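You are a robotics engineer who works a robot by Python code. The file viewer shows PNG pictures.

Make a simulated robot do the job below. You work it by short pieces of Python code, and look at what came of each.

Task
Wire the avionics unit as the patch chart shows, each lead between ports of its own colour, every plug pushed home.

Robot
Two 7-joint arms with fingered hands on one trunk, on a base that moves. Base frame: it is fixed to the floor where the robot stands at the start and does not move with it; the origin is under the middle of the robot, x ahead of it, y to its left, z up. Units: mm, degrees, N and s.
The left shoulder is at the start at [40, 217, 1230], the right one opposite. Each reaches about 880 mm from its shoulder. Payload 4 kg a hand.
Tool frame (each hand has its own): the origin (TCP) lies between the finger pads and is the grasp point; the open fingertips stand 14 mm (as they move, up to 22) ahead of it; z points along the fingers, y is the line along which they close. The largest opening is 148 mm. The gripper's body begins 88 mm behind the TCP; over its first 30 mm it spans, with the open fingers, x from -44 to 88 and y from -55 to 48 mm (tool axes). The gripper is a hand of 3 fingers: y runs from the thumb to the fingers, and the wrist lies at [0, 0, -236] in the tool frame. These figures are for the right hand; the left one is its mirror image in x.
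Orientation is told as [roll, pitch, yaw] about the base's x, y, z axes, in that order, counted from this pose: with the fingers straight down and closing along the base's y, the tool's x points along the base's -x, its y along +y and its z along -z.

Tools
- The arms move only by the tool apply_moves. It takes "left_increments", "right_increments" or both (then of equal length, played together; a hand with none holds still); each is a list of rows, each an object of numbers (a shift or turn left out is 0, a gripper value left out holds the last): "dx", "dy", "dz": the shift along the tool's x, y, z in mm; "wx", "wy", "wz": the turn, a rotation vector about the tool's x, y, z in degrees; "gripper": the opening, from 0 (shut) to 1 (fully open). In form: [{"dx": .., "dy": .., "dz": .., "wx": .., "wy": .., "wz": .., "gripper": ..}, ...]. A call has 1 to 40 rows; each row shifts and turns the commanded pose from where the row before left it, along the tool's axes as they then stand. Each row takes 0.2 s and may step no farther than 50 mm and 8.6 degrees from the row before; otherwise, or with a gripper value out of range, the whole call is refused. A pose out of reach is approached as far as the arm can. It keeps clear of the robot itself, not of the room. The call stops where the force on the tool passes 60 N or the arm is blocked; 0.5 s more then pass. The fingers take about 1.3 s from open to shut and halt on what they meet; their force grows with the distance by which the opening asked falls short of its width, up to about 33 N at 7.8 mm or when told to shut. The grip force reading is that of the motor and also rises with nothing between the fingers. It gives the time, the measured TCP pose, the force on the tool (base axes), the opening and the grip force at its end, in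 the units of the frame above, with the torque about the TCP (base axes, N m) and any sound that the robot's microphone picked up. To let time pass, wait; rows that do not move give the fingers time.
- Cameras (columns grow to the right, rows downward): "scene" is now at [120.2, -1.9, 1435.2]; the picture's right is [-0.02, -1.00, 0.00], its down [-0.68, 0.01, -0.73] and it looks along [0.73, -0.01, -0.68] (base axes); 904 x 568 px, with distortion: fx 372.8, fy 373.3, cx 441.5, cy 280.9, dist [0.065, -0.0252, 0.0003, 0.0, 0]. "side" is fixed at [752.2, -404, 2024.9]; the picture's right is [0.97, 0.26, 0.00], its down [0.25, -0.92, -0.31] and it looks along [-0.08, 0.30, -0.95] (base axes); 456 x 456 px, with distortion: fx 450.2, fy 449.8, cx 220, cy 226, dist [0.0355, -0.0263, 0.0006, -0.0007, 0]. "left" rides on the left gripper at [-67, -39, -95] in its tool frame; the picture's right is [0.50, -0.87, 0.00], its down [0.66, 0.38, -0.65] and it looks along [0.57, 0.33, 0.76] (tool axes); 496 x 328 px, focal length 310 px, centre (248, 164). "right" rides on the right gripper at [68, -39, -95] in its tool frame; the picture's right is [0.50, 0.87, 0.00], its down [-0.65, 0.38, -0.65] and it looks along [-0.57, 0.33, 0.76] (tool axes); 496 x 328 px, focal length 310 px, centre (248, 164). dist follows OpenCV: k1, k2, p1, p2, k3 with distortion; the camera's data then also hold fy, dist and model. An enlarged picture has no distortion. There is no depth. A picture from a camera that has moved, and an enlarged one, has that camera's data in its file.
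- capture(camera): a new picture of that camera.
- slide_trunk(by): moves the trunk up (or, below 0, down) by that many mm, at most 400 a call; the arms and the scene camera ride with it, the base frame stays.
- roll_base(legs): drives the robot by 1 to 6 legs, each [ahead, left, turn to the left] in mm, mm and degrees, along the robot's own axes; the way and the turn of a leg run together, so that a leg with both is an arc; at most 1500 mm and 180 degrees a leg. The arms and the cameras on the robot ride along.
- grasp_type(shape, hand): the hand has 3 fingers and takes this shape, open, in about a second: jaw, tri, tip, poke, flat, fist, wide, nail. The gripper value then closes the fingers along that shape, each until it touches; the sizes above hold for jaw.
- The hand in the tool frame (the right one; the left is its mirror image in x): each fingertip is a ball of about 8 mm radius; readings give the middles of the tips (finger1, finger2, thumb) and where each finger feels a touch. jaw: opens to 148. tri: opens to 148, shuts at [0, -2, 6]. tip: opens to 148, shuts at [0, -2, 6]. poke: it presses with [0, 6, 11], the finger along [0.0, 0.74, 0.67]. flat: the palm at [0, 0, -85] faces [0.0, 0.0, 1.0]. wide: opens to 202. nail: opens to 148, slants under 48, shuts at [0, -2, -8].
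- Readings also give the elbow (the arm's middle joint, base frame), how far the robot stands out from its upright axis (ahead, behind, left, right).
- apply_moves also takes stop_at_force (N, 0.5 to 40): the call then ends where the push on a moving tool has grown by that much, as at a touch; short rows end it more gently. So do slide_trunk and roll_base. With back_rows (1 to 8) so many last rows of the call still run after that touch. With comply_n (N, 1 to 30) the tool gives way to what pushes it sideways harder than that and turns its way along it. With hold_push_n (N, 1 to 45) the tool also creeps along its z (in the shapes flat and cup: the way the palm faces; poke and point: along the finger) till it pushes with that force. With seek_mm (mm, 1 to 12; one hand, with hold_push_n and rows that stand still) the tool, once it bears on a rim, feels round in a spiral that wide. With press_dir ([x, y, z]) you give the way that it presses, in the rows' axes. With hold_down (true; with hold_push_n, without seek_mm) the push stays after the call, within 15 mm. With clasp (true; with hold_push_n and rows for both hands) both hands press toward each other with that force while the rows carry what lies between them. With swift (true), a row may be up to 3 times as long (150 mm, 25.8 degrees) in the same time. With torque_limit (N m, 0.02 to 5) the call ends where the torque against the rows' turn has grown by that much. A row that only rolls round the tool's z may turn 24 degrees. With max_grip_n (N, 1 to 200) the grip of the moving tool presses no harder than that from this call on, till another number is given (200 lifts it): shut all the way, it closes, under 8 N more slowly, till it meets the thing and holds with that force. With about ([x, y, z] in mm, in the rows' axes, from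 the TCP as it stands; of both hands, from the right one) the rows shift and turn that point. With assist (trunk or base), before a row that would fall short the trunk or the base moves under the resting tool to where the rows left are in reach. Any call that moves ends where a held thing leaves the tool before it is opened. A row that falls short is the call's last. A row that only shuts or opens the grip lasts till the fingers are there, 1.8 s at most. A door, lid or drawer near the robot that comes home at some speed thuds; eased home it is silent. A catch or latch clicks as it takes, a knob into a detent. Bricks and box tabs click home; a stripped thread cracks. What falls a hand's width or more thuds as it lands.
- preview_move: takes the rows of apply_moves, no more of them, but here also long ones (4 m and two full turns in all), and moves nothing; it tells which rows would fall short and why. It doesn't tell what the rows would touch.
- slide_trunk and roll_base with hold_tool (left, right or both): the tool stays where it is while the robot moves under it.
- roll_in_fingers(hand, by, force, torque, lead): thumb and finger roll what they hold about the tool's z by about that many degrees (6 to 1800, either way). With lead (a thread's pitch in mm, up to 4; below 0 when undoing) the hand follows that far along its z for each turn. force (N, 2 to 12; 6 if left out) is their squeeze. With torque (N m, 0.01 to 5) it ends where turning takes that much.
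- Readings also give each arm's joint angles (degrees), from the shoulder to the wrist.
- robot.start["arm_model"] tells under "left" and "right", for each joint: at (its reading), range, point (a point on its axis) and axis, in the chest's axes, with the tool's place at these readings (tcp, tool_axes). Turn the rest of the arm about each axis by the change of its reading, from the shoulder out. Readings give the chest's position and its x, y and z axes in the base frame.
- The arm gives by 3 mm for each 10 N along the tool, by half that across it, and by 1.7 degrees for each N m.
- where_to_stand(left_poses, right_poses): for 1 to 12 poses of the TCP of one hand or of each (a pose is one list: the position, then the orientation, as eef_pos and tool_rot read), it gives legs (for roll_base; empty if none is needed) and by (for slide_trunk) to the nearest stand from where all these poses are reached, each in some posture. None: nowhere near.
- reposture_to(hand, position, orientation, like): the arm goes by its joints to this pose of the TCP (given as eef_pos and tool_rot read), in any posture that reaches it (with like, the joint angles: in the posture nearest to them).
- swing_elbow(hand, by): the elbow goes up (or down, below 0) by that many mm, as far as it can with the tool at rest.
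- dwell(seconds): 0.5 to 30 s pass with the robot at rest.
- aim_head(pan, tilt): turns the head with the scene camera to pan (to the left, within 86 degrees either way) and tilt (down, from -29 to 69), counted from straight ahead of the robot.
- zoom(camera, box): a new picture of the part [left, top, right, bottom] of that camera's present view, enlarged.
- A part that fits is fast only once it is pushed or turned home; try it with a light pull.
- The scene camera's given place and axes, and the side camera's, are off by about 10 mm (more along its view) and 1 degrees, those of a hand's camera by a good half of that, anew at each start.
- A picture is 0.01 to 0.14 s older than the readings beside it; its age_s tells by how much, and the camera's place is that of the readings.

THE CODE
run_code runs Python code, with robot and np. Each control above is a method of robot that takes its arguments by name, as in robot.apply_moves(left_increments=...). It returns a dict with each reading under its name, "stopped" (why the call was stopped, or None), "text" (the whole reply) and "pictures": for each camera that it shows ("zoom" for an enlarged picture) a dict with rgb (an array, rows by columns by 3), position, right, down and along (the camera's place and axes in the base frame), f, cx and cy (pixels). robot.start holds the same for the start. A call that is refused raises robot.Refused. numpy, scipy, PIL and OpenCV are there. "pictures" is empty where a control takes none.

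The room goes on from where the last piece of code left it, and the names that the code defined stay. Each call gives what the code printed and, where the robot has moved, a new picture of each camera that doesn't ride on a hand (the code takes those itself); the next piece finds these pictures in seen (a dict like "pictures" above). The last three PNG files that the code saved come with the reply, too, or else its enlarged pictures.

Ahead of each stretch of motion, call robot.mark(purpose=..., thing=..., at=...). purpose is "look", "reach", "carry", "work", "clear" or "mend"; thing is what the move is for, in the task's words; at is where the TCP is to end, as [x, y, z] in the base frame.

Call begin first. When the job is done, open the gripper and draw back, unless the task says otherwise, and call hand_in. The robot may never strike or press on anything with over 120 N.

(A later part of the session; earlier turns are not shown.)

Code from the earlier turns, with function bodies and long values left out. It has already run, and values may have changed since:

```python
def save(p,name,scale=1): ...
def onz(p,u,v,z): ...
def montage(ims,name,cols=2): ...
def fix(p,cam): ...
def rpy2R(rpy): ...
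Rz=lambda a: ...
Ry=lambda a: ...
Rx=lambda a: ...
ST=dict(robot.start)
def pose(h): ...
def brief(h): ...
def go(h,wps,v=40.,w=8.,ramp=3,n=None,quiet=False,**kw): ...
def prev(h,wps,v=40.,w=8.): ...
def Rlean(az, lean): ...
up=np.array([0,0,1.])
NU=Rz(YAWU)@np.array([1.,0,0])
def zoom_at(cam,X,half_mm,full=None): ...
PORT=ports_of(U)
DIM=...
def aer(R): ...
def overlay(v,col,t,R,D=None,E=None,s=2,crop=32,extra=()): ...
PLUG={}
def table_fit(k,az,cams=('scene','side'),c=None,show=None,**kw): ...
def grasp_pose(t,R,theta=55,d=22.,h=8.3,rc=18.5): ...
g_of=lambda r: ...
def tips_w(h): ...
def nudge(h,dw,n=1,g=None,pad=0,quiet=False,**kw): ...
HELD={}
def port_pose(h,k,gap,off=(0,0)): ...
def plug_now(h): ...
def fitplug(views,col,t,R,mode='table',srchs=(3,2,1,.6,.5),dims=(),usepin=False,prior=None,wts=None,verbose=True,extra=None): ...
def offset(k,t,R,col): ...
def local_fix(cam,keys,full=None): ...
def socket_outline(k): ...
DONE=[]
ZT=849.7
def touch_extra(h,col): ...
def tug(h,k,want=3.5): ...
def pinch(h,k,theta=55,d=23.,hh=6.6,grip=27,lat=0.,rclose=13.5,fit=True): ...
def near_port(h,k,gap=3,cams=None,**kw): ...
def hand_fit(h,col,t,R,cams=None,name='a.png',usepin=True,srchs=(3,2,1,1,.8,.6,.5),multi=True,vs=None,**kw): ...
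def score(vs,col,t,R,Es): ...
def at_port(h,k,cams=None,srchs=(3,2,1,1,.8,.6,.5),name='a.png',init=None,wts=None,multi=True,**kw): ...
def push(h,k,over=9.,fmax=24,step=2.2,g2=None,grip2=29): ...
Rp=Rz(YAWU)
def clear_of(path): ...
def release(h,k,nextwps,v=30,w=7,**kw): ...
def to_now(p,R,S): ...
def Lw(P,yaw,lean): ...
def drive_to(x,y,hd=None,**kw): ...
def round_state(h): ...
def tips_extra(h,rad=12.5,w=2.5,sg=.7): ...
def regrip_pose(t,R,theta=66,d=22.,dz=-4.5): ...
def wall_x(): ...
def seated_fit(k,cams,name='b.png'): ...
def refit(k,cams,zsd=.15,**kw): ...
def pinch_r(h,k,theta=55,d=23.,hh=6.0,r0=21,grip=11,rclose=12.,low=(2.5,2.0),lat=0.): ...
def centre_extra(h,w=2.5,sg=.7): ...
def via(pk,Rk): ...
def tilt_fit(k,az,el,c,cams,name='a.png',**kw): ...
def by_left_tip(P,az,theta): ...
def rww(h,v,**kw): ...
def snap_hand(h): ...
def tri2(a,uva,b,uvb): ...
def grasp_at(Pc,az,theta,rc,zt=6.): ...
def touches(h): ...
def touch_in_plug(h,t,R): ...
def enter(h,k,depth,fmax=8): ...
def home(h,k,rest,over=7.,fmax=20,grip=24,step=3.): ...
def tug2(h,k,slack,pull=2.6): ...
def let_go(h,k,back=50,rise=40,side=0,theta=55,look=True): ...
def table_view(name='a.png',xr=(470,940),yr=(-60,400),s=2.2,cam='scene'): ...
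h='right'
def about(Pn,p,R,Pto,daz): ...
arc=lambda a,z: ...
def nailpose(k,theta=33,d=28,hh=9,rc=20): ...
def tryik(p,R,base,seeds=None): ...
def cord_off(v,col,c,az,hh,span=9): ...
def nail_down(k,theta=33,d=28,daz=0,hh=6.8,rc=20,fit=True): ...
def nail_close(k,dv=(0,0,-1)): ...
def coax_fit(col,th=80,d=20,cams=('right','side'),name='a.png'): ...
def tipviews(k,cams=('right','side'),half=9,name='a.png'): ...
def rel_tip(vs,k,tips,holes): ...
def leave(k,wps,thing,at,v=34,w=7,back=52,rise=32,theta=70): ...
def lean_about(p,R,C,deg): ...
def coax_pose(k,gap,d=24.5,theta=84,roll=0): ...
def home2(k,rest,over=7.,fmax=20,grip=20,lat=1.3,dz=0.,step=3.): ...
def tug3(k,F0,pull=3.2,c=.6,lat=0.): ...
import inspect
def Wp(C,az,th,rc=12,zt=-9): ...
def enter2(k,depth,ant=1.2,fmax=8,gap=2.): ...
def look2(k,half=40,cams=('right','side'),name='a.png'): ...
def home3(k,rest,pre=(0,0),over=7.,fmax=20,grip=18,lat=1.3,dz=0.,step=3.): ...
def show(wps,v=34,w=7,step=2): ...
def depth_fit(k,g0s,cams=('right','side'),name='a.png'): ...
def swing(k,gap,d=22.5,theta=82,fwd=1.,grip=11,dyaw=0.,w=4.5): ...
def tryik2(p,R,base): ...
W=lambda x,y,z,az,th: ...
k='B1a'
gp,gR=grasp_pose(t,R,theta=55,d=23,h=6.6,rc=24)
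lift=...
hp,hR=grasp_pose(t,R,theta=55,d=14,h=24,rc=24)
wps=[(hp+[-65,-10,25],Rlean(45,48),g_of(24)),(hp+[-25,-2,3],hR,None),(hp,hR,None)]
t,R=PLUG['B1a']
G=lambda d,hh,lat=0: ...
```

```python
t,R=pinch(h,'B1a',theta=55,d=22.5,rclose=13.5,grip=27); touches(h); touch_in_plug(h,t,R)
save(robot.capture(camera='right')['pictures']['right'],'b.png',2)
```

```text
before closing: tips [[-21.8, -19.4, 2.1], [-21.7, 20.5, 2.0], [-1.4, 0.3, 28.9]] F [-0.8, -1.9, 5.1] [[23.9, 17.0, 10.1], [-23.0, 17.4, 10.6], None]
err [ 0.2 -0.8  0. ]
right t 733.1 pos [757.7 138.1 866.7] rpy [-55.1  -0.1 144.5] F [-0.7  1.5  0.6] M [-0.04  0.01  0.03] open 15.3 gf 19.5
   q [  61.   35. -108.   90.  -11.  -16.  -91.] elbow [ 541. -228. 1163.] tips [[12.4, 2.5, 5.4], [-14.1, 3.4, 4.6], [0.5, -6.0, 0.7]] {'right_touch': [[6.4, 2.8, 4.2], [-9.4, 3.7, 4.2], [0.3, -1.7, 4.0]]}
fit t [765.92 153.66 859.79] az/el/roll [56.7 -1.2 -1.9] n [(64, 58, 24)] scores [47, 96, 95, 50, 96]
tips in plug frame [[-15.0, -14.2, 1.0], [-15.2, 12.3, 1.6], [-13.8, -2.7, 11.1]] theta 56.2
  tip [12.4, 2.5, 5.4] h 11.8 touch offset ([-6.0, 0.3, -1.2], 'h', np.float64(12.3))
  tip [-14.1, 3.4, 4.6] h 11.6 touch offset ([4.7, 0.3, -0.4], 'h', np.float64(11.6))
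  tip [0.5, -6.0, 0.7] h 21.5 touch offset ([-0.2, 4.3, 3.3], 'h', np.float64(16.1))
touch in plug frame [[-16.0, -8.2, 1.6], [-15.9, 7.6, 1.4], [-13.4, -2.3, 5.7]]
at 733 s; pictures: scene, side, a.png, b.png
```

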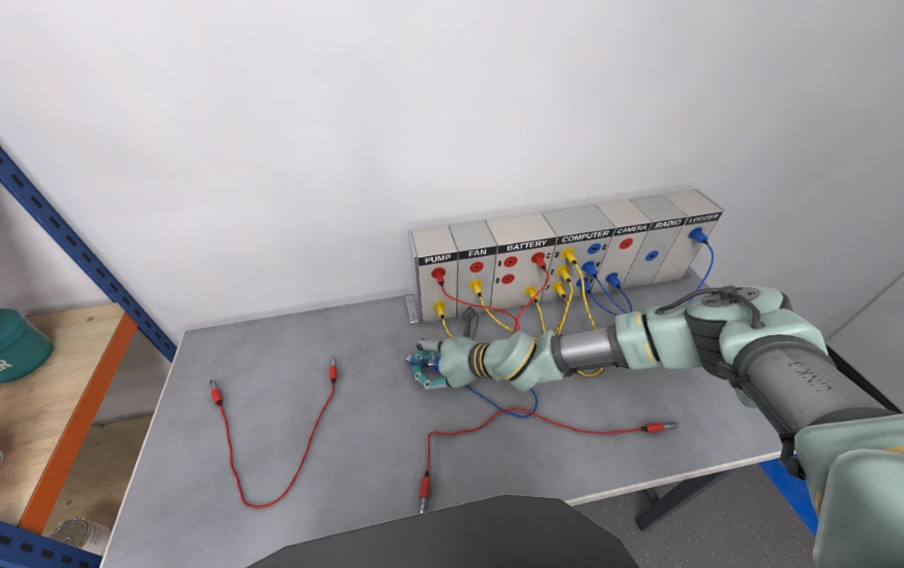

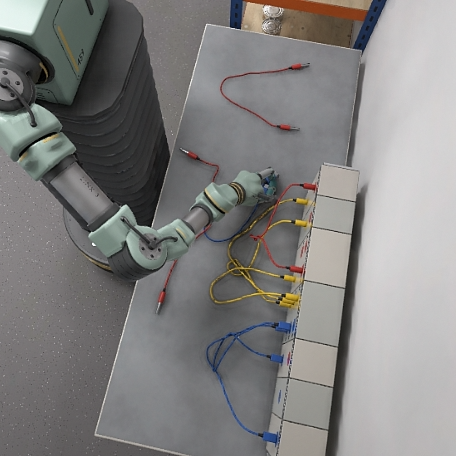

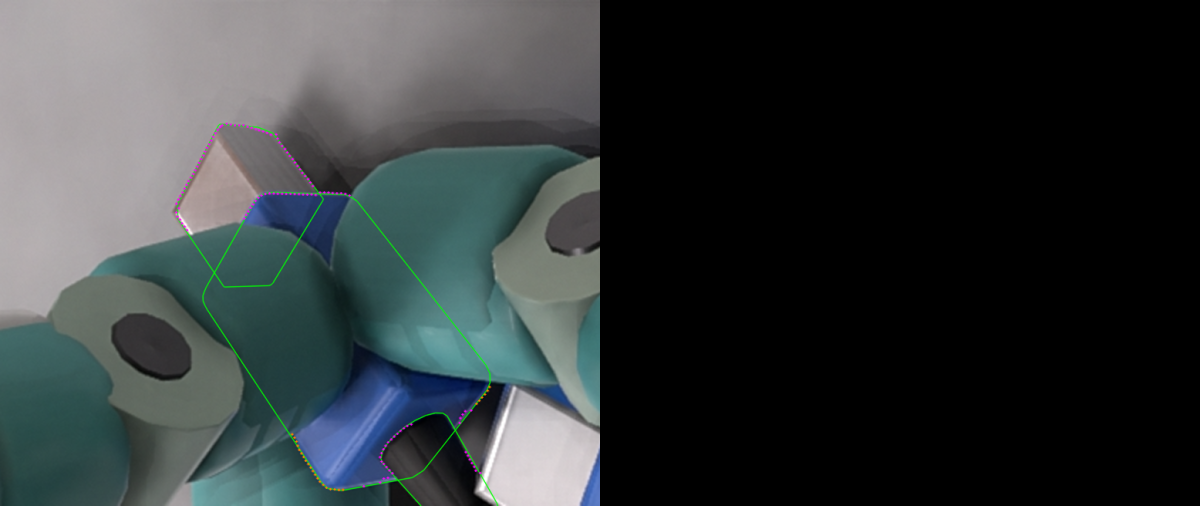

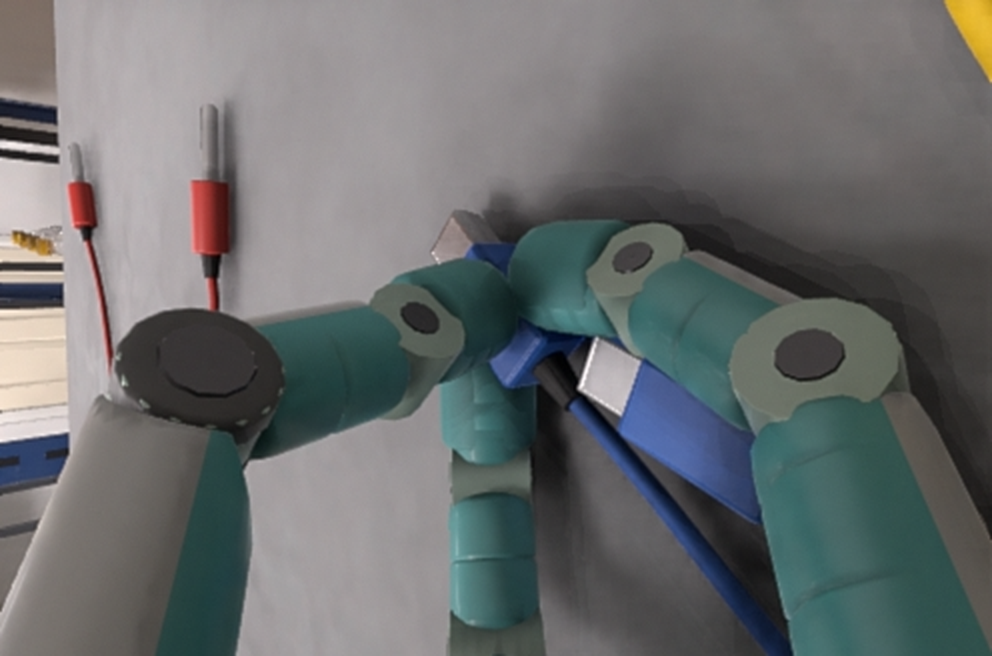

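```python
robot.mark(purpose='carry',thing='blue plug to COMPUTER G, its other plug landed on the clear right side on the way',at=[850,-257,1005])
p,Rt=pose(h); H0=HELD[h]
go(h,[(p+[-8,0,12],Rt,None),(p+[-52,-4,34],Rlean(48,55),None),W(705,100,1050,25,55)],v=26,w=7,ramp=3); touches(h)
t,R=hand_fit(h,'b',*plug_now(h),cams=(h,),srchs=(4,3,2,1,1,.8,.6,.5),extra=touch_extra(h,'b')); touch_in_plug(h,t,R)
```

```text
right t 735.9 pos [ 705.    97.3 1049.8] rpy [-54.7   0.1 114.7] F [0.7 0.1 0. ] M [-0.01  0.02 -0.02] open 14.8 gf 16.1
   q [ 69.  42. -98. 136.  35. -90. -70.] elbow [ 546. -263. 1214.] tips [[12.4, 2.5, 5.4], [-14.8, 5.4, 3.9], [0.5, -6.0, 0.7]] {'right_touch': [[7.1, 3.3, 4.8], [-9.5, 5.1, 3.2], [-0.5, -1.2, 5.4]]}
  tip [12.4, 2.5, 5.4] h 195.0 touch offset ([-5.3, 0.8, -0.6], 'h', np.float64(194.6))
  tip [-14.8, 5.4, 3.9] h 193.4 touch offset ([5.3, -0.3, -0.7], 'h', np.float64(194.1))
  tip [0.5, -6.0, 0.7] h 204.6 touch offset ([-1.0, 4.8, 4.7], 'h', np.float64(198.0))
fit t [ 721.74  107.67 1040.69] az/el/roll [27.4 -2.4 -2.4] n [(68, 55, 65)] scores [127, 126, 126, 127, 126]
tips in plug frame [[-17.4, -14.2, 2.7], [-19.0, 13.2, 2.2], [-16.2, -2.7, 12.8]] theta 57.0
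touch in plug frame [[-18.1, -8.8, 2.5], [-19.6, 7.9, 2.6], [-14.8, -1.5, 6.3]]
at 737 s; pictures: scene, side, a.png
```

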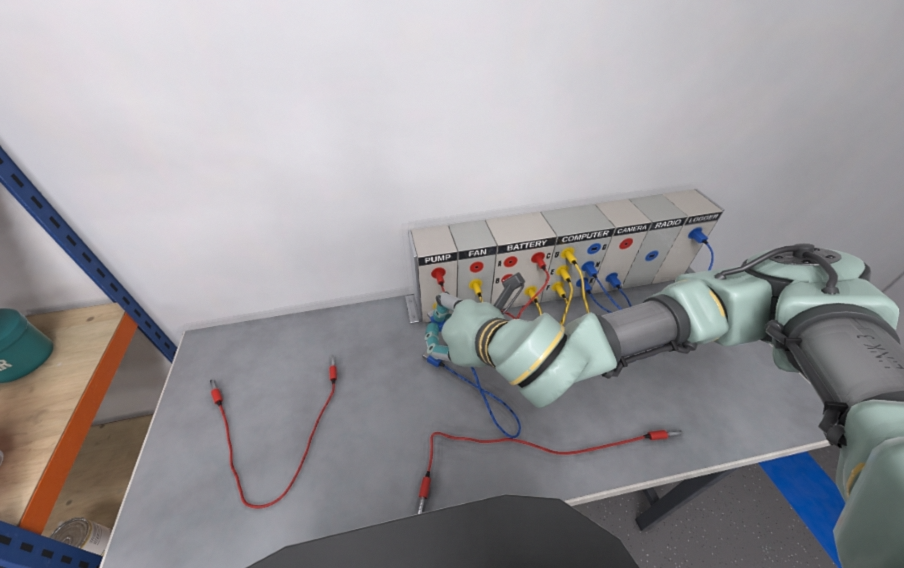

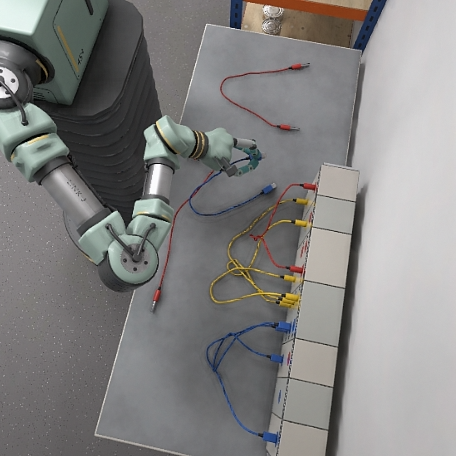

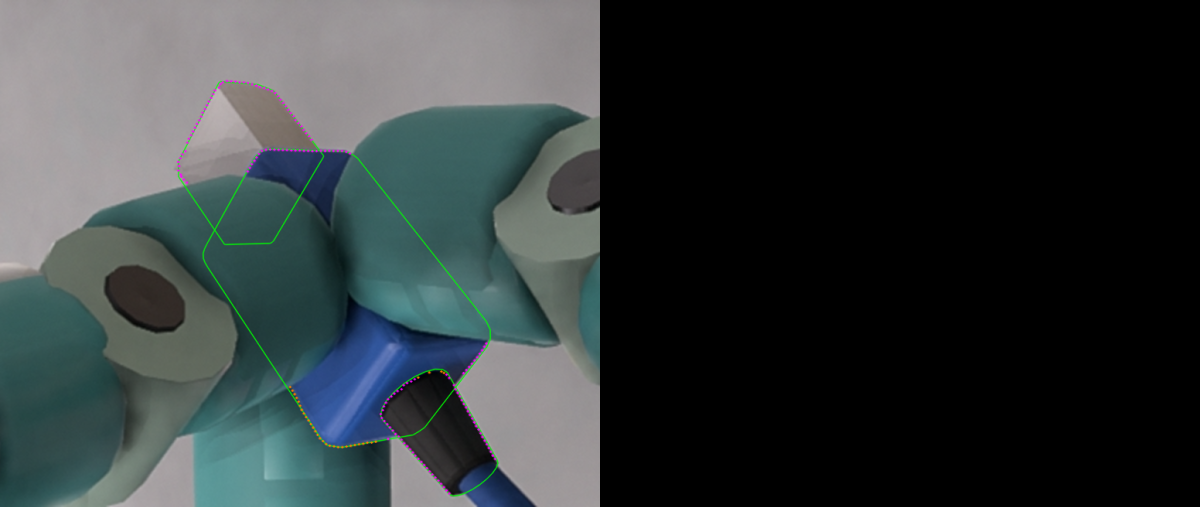

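```python
pp,RR=port_pose(h,'G',14)
wps=[W(714,80,1260,12,56),W(716,40,1385,4,58),W(712,-170,1405,0,58),W(705,-420,1398,-8,58),W(703,-450,1345,-8,57),W(703,-350,1250,-4,56),W(735,-280,1130,2,56),(pp+[-28,-2,22],RR,None),(pp,RR,None)]
t_=prev(h,wps,42,8)
if 'every row is in reach' in t_:
    go(h,wps,v=40,w=7,ramp=4); touches(h)
    t,R,vs=at_port(h,'G',srchs=(5,4,3,2,1,1,.8,.6,.5),extra=touch_extra(h,'b'))
```

```text
35 rows: every row is in reach
right fingertips at the last pose, as now bent (base frame): [[846.0, -269.0, 1002.0], [845.0, -243.0, 1002.0], [849.0, -258.0, 1014.0]]
right t 745.3 pos [ 844.8 -256.6 1009.4] rpy [-57.2  -2.8  91.1] F [ 0.4 -0.5  0.2] M [-0.01  0.02  0.01] open 13.8 gf 14.1
   q [  73.   69. -104.   97.   14.  -32.  -80.] elbow [ 426. -378. 1275.] tips [[10.9, 3.6, 4.7], [-14.5, 6.3, 4.2], [-0.1, -7.2, 3.7]] {'right_touch': [[6.9, 3.8, 5.3], [-9.0, 5.0, 3.9], [0.0, -1.8, 5.9]]}
  tip [10.9, 3.6, 4.7] h 153.6 touch offset ([-4.0, 0.2, 0.6], 'h', np.float64(153.3))
  tip [-14.5, 6.3, 4.2] h 152.8 touch offset ([5.5, -1.3, -0.3], 'h', np.float64(153.8))
  tip [-0.1, -7.2, 3.7] h 163.7 touch offset ([0.1, 5.4, 2.2], 'h', np.float64(158.0))
right [('G', 0.93), ('A', 0.46), ('B', 0.78)] [-1.19  0.65  0.06 -0.02  0.   -0.05]
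side [('G', 0.65), ('CAMr', 0.94), ('RAD', 0.79), ('A', 0.75), ('B', 0.68), ('FANr', 0.46)] [ 0.    0.02  0.07  0.01 -0.    0.02]
fit t [ 863.67 -253.88 1000.46] az/el/roll [ 4.1  0.1 -0.6] n [(60, 53, 69), (25, 43, 7)] scores [169, 169, 170, 169, 171]
tips in plug frame [[-17.6, -12.1, 2.7], [-18.1, 13.4, 2.3], [-12.0, -2.0, 13.0]] theta 57.1
G tip (gap,left,up) [12.97  1.82  0.03] yaw/pitch/roll [ 0.4  0.1 -0.6]
at 745 s; pictures: scene, side, a.png
```

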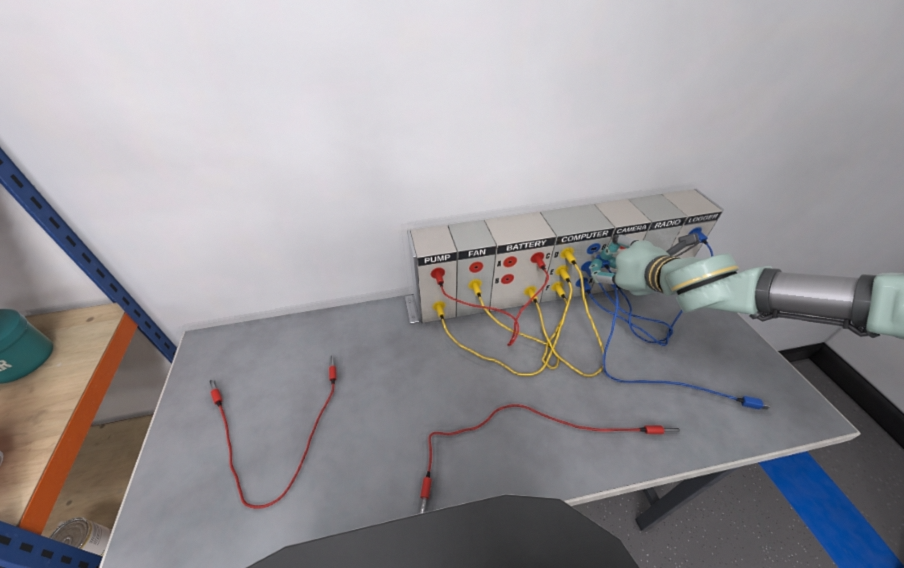

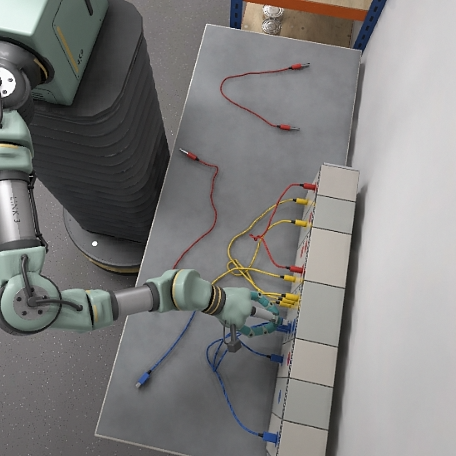

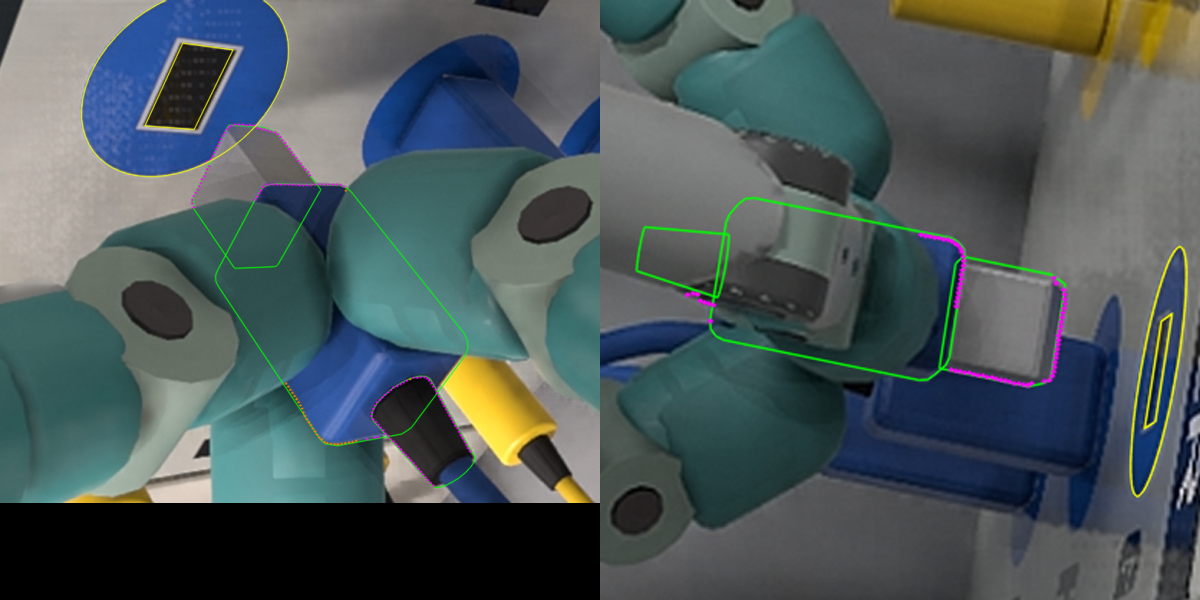

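```python
t,R,vs=near_port(h,'G',gap=3,extra=touch_extra(h,'b')); brief(h)
```

```text
right [('G', 0.67), ('A', 0.58), ('B', 0.75)] [-1.35 -0.52 -0.41 -0.01 -0.06 -0.  ]
side [('G', 0.44), ('CAMr', 0.94), ('RAD', 0.82), ('A', 0.75), ('B', 0.68), ('FANr', 0.5)] [-0.    0.02  0.07  0.01 -0.    0.02]
fit t [ 874.16 -257.13 1003.89] az/el/roll [ -2.1   9.8 -12.8] n [(31, 39, 63), (12, 39, 0)] scores [102, 69, 70, 64, 31]
tips in plug frame [[-19.1, -12.6, -1.7], [-22.3, 12.1, 3.9], [-12.9, -4.6, 10.8]] theta 47.2
G tip (gap,left,up) [ 2.96 -3.45  5.59] yaw/pitch/roll [ -5.8   9.8 -12.8]
right t 746.5 pos [ 852.6 -258.5 1007.9] rpy [-57.2  -3.1  90.7] F [0.4 0.5 0.4] M [ 0.02 -0.05  0.  ] open 14.1 gf 14.4
   q [  73.   68. -104.   95.   15.  -30.  -80.] elbow [ 435. -374. 1273.] tips [[10.9, 3.6, 4.7], [-14.5, 6.3, 4.2], [0.0, -8.0, 2.9]] {'right_touch': [[7.7, 3.9, 4.4], [-9.0, 5.7, 4.3], [0.6, -1.7, 5.9]]}
at 746 s; pictures: scene, side, a.png
```

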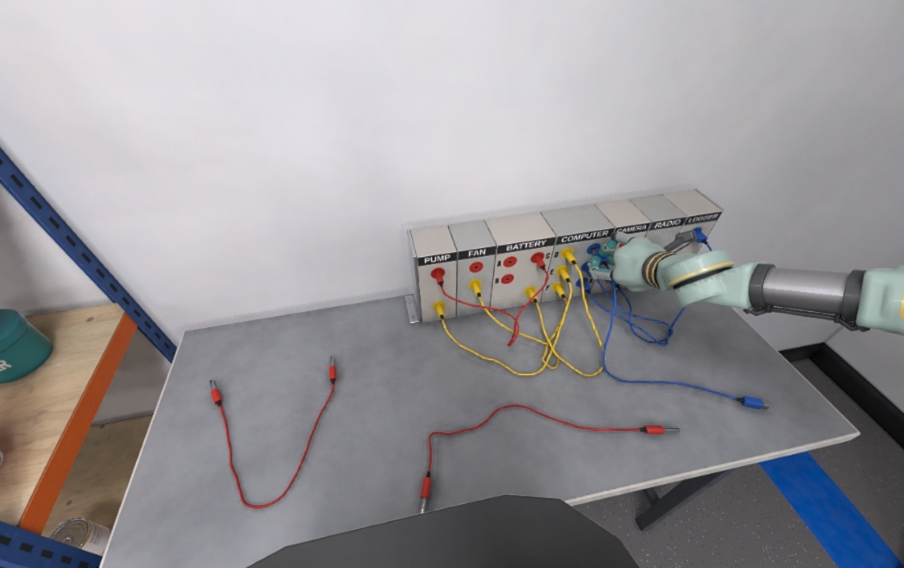

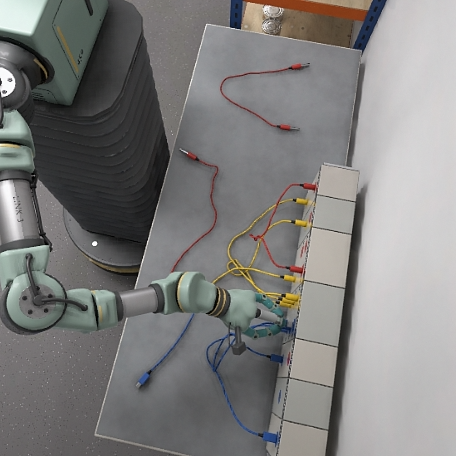

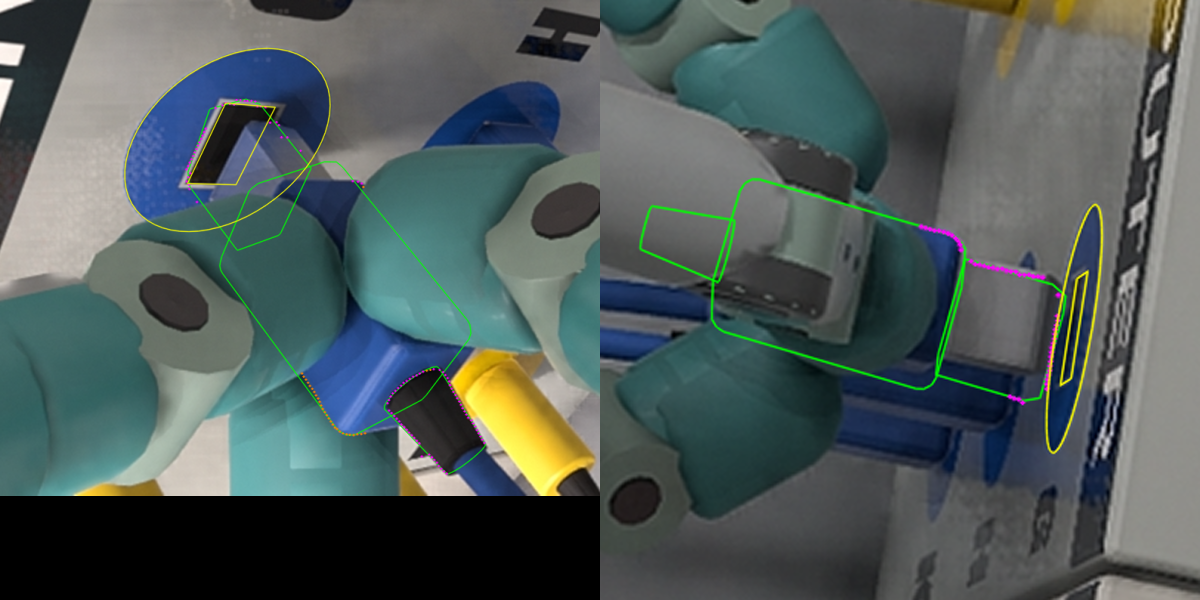

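```python
import inspect
h='right'
p_=np.array([844.8,-256.6,1009.4]); R_=rpy2R([-57.2,-2.8,91.1])
t_=np.array([863.67,-253.88,1000.46]); Rq=Rz(4.1)@Ry(-0.1)@Rx(-0.6); print(aer(Rq))
HELD[h]=('b',R_.T@(t_-p_),R_.T@Rq); H_GOOD=HELD[h]
t,R=plug_now(h); offset('G',t,R,'b')
col='b'; near=[j for j in sorted(PORT,key=lambda j:np.linalg.norm(PORT[j]-PORT['G'])) if j not in DONE][:6]; vs=[]
for cam in (h,'side'):
    mk,full,ob,d=local_fix(cam,near); print(cam,ob,d.round(2))
    vs.append(mk(zoom_at(cam,t+(DIM[col]['PL']/2-10)*R[:,0],28+DIM[col]['PL']/6,full)))
montage([overlay(v,col,t,R,DIM[col],None,s=2,extra=socket_outline('G'),crop=36) for v in vs],'a.png',2)
```

```text
[ 4.1  0.1 -0.6]
G tip (gap,left,up) [ 5.3  -0.75 -1.46] yaw/pitch/roll [ 0.   0.1 -0.3]
right [('G', 0.67), ('A', 0.58), ('B', 0.75)] [-1.35 -0.53 -0.41 -0.01 -0.06 -0.  ]
side [('G', 0.46), ('CAMr', 0.94), ('RAD', 0.79), ('A', 0.76), ('B', 0.64), ('FANr', 0.51)] [-0.    0.02  0.07  0.01 -0.    0.02]
at 746 s; pictures: a.png
```

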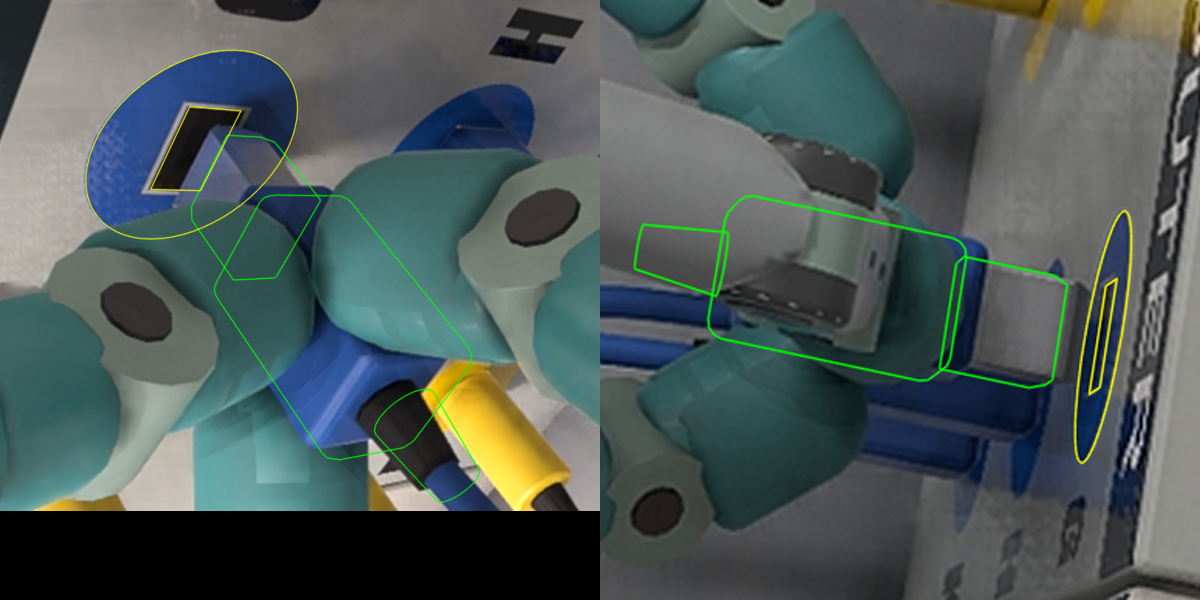

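```python
t0=t+3*NU
for dz in (0,1.0):
    t1,R1,D,Es=fitplug(vs,'b',t0+dz*up,R,mode='free',usepin=True,srchs=(1.2,1,.8,.6,.5),verbose=False)
    print(t1.round(2),aer(R1).round(1),[tuple(sum(1 for e in E if e[0]==j) for j in range(3)) for E,_ in Es],score(vs,'b',t1,R1,Es)); offset('G',t1,R1,'b')
montage([overlay(v,col,t1,R1,DIM[col],E[0],s=2,extra=socket_outline('G'),crop=36) for v,E in zip(vs,Es)],'a.png',2)
print(((tips_w(h)-t1)@R1).round(1))
```

```text
[ 873.94 -255.16  999.57] [2.6 0.9 1.4] [(56, 53, 69), (19, 59, 0)] 155.09706763105527
G tip (gap,left,up) [ 2.81 -0.45 -0.68] yaw/pitch/roll [-1.1  0.9  1.4]
[ 873.93 -255.17  999.58] [2.6 0.9 1.4] [(56, 53, 68), (19, 59, 0)] 154.54063692259305
G tip (gap,left,up) [ 2.82 -0.45 -0.67] yaw/pitch/roll [-1.1  0.9  1.4]
[[-19.8 -12.9   2.8]
 [-20.8  12.6   1.6]
 [-14.5  -2.5  13.8]]
at 746 s; pictures: a.png
```

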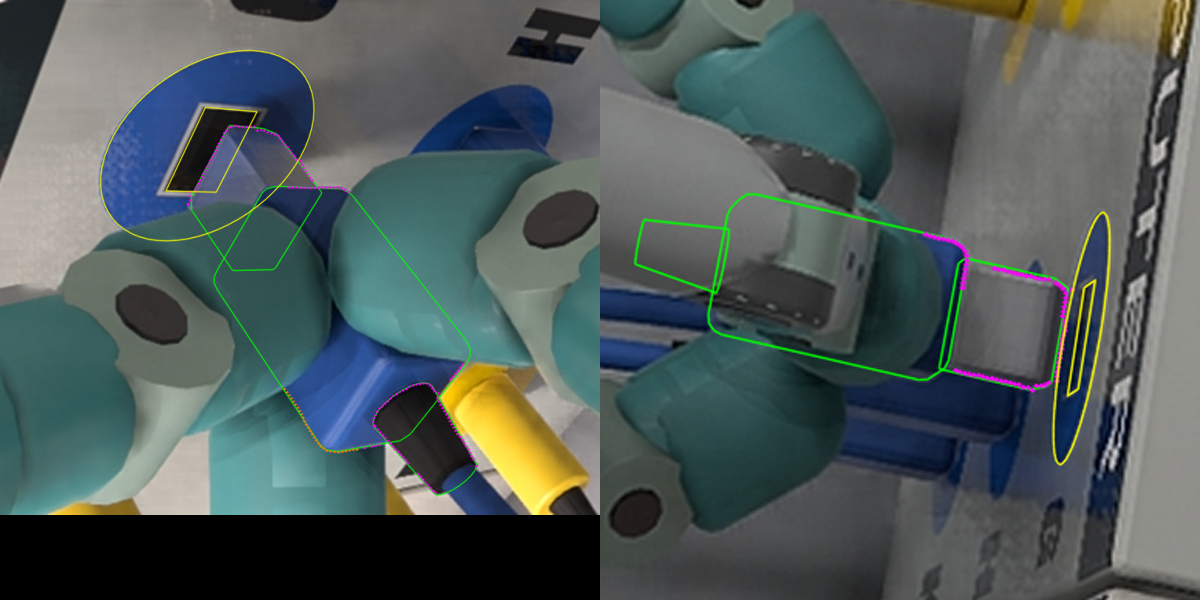

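```python
p,Rt=pose(h); HELD[h]=('b',Rt.T@(t1-p),Rt.T@R1)
ok=push(h,'G',g2=7.3/148); print(ok); print(ST['text'] if 'text' in ST else '')
```

```text
G tip (gap,left,up) [ 2.82 -0.45 -0.67] yaw/pitch/roll [-1.1  0.9  1.4]
entered: adv [10.5  1.2  0.9] of 9.8 F [-4.  -0.6 -0.4]
STOP: None ['heard: snap']
pushed: adv [18.6  0.1  0.5] of 15.4 F [-13.2   0.2   1.1] tips [[11.4, 3.2, 4.8], [-14.5, 6.3, 4.2], [0.5, -3.8, 0.9]] gf 28.3
True
t: 750.8
left_eef_pos: [172.7, 851.2, 1151.9]
left_tool_rot: [-1.7, 0.0, 104.0]
left_wrist_force: [-0.3, 0.1, -2.1]
left_mean force: [0.03, -0.08, -2.69]
left_moment: [-0.01, 0.1, 0.0]
left_opening: 3.5
left_finger_force: 28.5
left_shape: jaw
left_fingertips: [[-4.9, 3.9, 4.4], [4.5, 3.7, 5.0], [-0.1, -8.0, 4.5]]
left_touch: [-, -, [-0.1, -4.2, 5.5]]
left_joint angles: [89.5, 135.7, -78.4, 95.4, -131.1, 123.8, -72.1]
left_elbow: [-11.4, 639.1, 1334.4]
right_eef_pos: [871.2, -257.2, 1008.4]
right_tool_rot: [-56.8, -3.2, 90.6]
right_wrist_force: [-13.9, -1.5, 0.6]
right_mean force: [-13.21, -0.65, 1.06]
right_moment: [0.03, 0.11, 0.01]
right_opening: 14.5
right_finger_force: 28.3
right_shape: jaw
right_fingertips: [[11.4, 3.2, 4.8], [-14.5, 6.3, 4.2], [0.5, -3.8, 0.9]]
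right_touch: [[6.9, 3.8, 5.0], [-9.3, 5.8, 3.9], [1.0, -0.5, 4.4]]
right_joint angles: [75.2, 65.1, -105.2, 90.5, 18.1, -28.5, -82.5]
right_elbow: [446.5, -367.2, 1274.2]
right joints allow a turn about the tool's z of: [360.0, -140.0]
trunk travel left (down, up): [-497.0, 9.0]
robot x, y, heading: [210.9, 162.5, 2.9]
stands out: [651.0, 276.0, 795.0, 603.0]
chest position: [211.5, 159.9, 1326.1]
chest axes: [[0.9988, 0.0491, 0.0011], [-0.0491, 0.9988, -0.0009], [-0.0012, 0.0008, 1.0]]
head pan, tilt: [-12.0, 45.0]
heard: snap
at 751 s; pictures: scene, side
```

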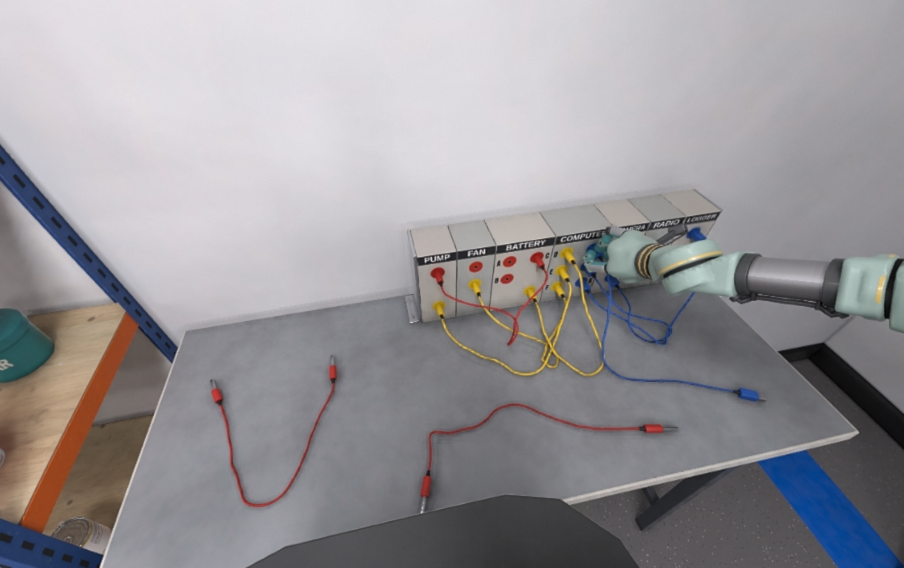

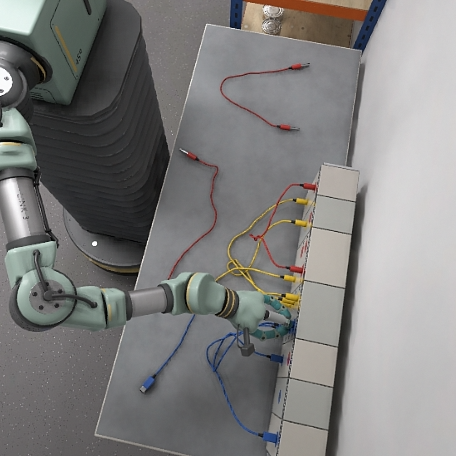

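```python
f=tug(h,'G'); 
print(PLUG['B1b'][0], aer(PLUG['B1b'][1]))
pS=fix(robot.capture(camera='side')['pictures']['side'],'side')
print(onz(pS,148,384,ZT+7))
```

```text
pull: moved [-0.4  0.2  0.7] F [-2.2 -1.5 -0.5]
[761.738 105.096 857.578] [75.702 -0.     0.   ]
[ 598.842 -464.393  856.7  ]
at 753 s; pictures: scene, side
```

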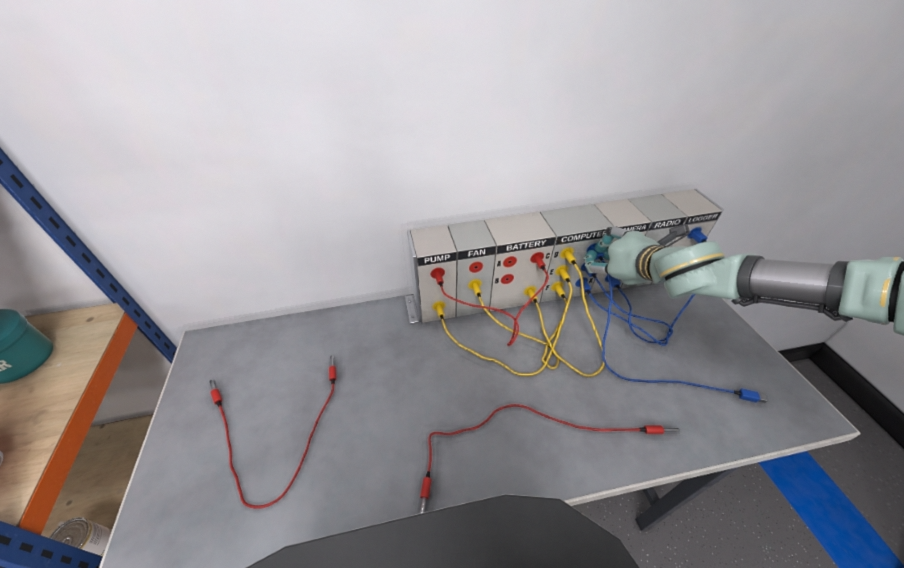

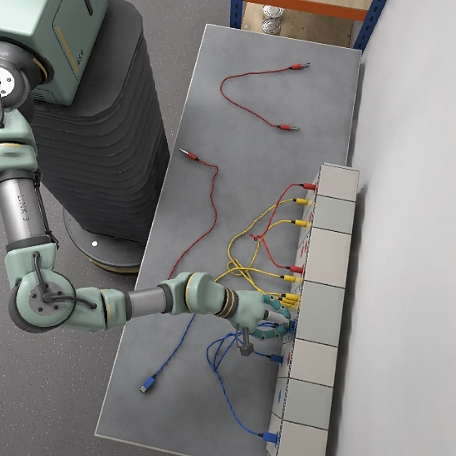

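```python
p0=pose(h)[0]
nudge(h,-4.0*NU,n=3,pad=3,quiet=True); print((Rp.T@(pose(h)[0]-p0)).round(1),(Rp.T@np.array(ST[h+'_mean force'])).round(1),ST[h+'_fingertips'])
ims=table_fit('B1b',-122,('side','scene'),c=[599,-464,ZT+7],usepin=True,srchs=(5,4,3,2,1,.6,.5),prior=[20,20,.3,.01,.01,30])
montage(ims,'a.png',2)
```

```text
[-1.5  0.5 -1.3] [ 5.8 -1.3 -1.8] [[10.8, 3.5, 4.3], [-13.8, 4.5, 4.4], [-0.6, -6.2, 2.3]]
fit t [ 594.43 -472.86  857.09] az/el/roll [-113.72   -0.     -0.  ] n [(111, 22, 28), (207, 47, 53)] rms 0.42 sd [0.06 0.06 0.08 0.01 0.01 0.17] {}
at 755 s; pictures: scene, side, a.png
```

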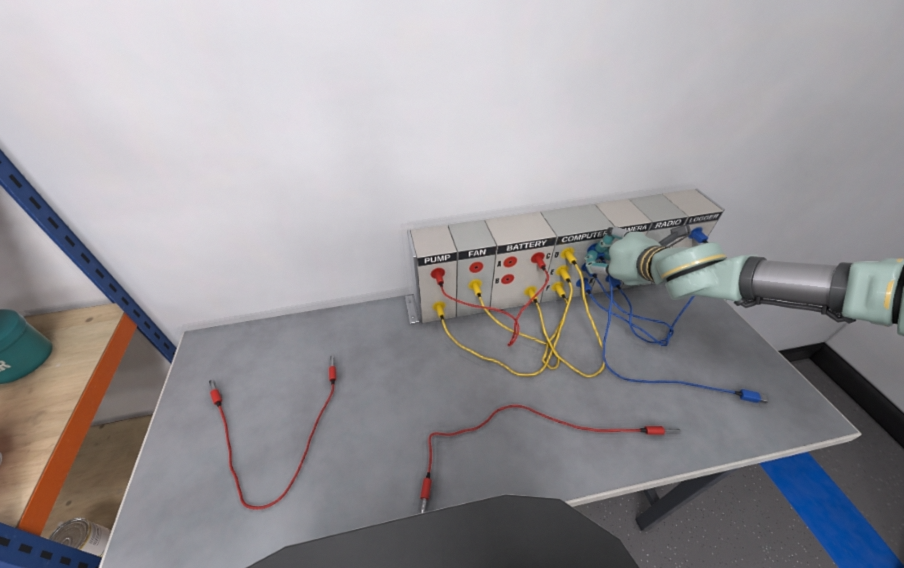

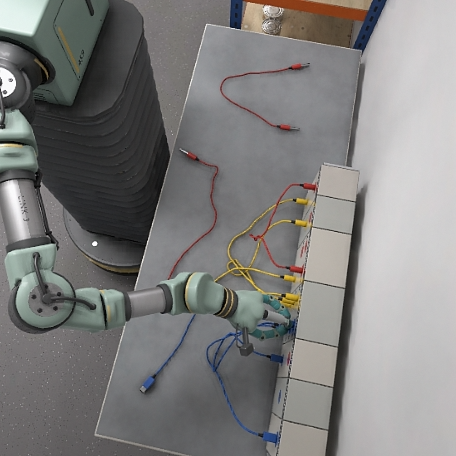

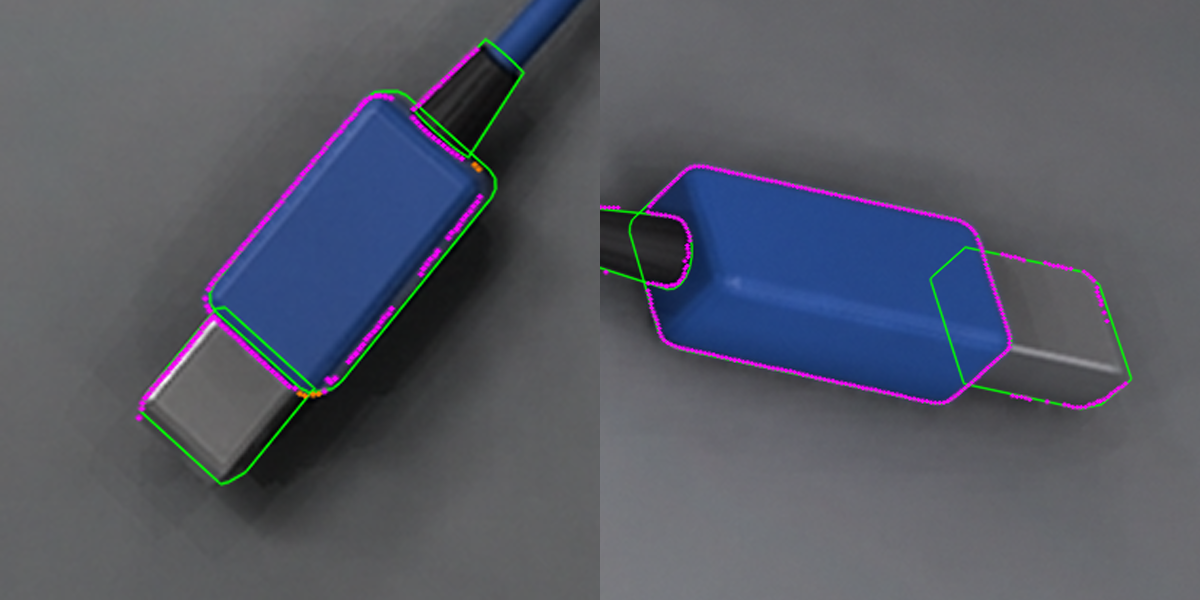

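```python
DONE.append('G')
gp,gR=grasp_pose(*PLUG['B1b'],theta=55,d=24,h=22,rc=24); print(gp.round(1))
p,R=pose(h)
wps=[W(790,-272,1035,-8,55),W(700,-335,1010,-50,52),W(632,-412,935,-98,55),(gp+[0,0,14],gR,None),(gp,gR,None)]
show([(p-22*NU+6*up,R,None)]+wps,v=32,w=7,step=2)
print(prev(h,[(p-22*NU+6*up,R,None)]+wps,v=32,w=7))
```

```text
[ 603.3 -452.7  885. ]
[  74.   66. -104.   93.   16.  -30.  -81.] 0.0 [ 443. -370. 1272.]
[  75.   72. -104.  104.   19.  -39.  -79.] 0.0 [ 411. -388. 1284.]
[  75.   76. -104.  116.   29.  -62.  -70.] 0.0 [ 391. -397. 1290.]
[  73.   75. -103.  120.   36.  -81.  -55.] 0.0 [ 395. -395. 1286.]
[  72.   73. -102.  120.   45.  -96.  -40.] 0.0 [ 406. -390. 1279.]
[  70.   70. -101.  118.   55. -109.  -25.] 0.0 [ 418. -382. 1270.]
[  68.   67. -101.  113.   66. -120.  -11.] 0.0 [ 435. -372. 1257.]
[  66.   63. -101.  105.   75. -127.    1.] 0.0 [ 450. -359. 1244.]
[  64.   60. -101.   94.   83. -128.    9.] 0.0 [ 462. -348. 1232.]
[  62.   58. -100.   82.   88. -124.   10.] 0.0 [ 466. -342. 1221.]
[  59.   56.  -99.   71.   88. -118.    7.] 0.0 [ 471. -331. 1203.]
[  58.   55.  -99.   70.   87. -117.    6.] 0.0
22 rows: every row is in reach
right fingertips at the last pose, as now bent (base frame): [[589.0, -451.0, 882.0], [612.0, -460.0, 880.0], [598.0, -459.0, 890.0]]
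every row is in reach
right fingertips at the last pose, as now bent (base frame): [[589.0, -451.0, 882.0], [612.0, -460.0, 880.0], [598.0, -459.0, 890.0]]
at 755 s; pictures: scene, side
```

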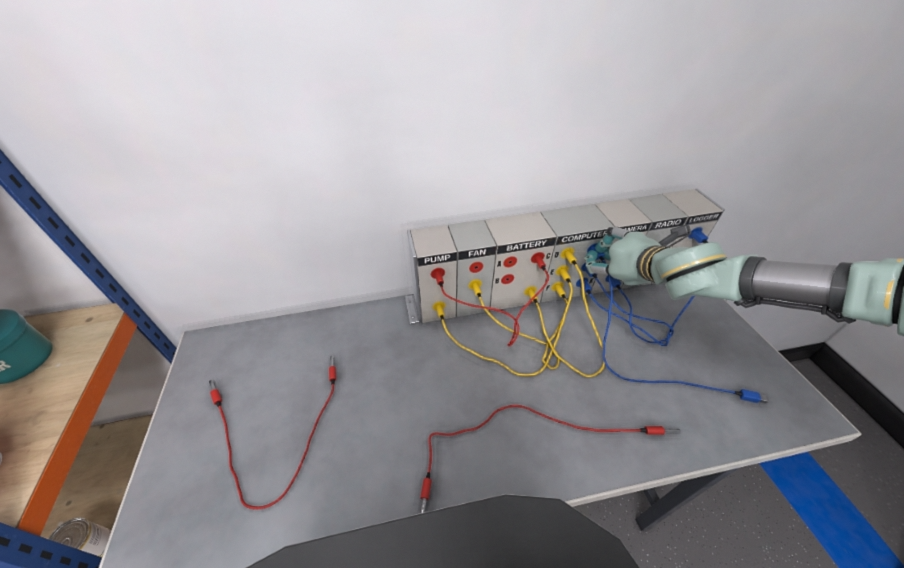

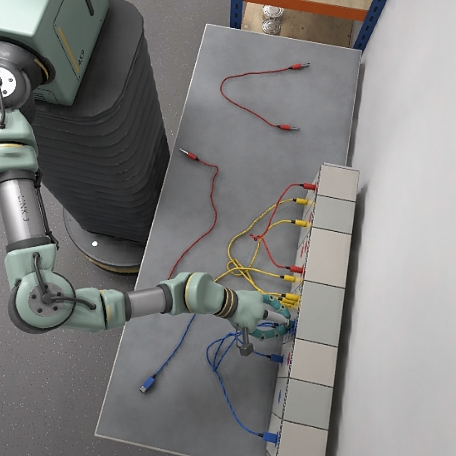

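```python
release(h,'G',[W(812,-266,1028,-2,55)],v=26,w=7)
robot.mark(purpose='reach',thing='free plug of the blue lead from COMPUTER G',at=gp.round().tolist())
go(h,wps[1:],v=32,w=7,ramp=3)
ims=refit('B1b',(h,),usepin=True,zsd=.1); montage(ims,'a.png',1)
seated_fit('G',('side',));
```

```text
right t 757.8 pos [ 808.3 -265.9 1030.2] rpy [-54.7  -0.2  88.2] F [-0.2 -0.4 -0.3] M [-0.04  0.02 -0.01] open 31.4 gf 0.0
   q [  77.   74. -106.  107.   24.  -41.  -84.] elbow [ 402. -394. 1291.] tips [[20.4, 12.1, 5.8], [-19.6, 11.9, 6.0], [-0.4, -24.1, 6.4]] {}
right t 762.2 pos [ 602.8 -454.2  883.3] rpy [-55.3  -0.2 -23.9] F [0.2 0.  0.4] M [-0.02 -0.02  0.  ] open 31.4 gf 0.1
   q [  57.   55.  -98.   70.   87. -117.    7.] elbow [ 469. -330. 1197.] tips [[20.4, 12.1, 5.8], [-19.6, 11.9, 6.0], [-0.4, -24.1, 6.4]] {}
fit t [ 595.09 -472.12  856.71] az/el/roll [-114.18   -0.     -0.  ] n [(140, 64, 29)] rms 0.33 sd [0.05 0.06 0.08 0.01 0.01 0.12] {}
G front of the body off the face by 0.2
at 762 s; pictures: scene, side, a.png, b.png
```

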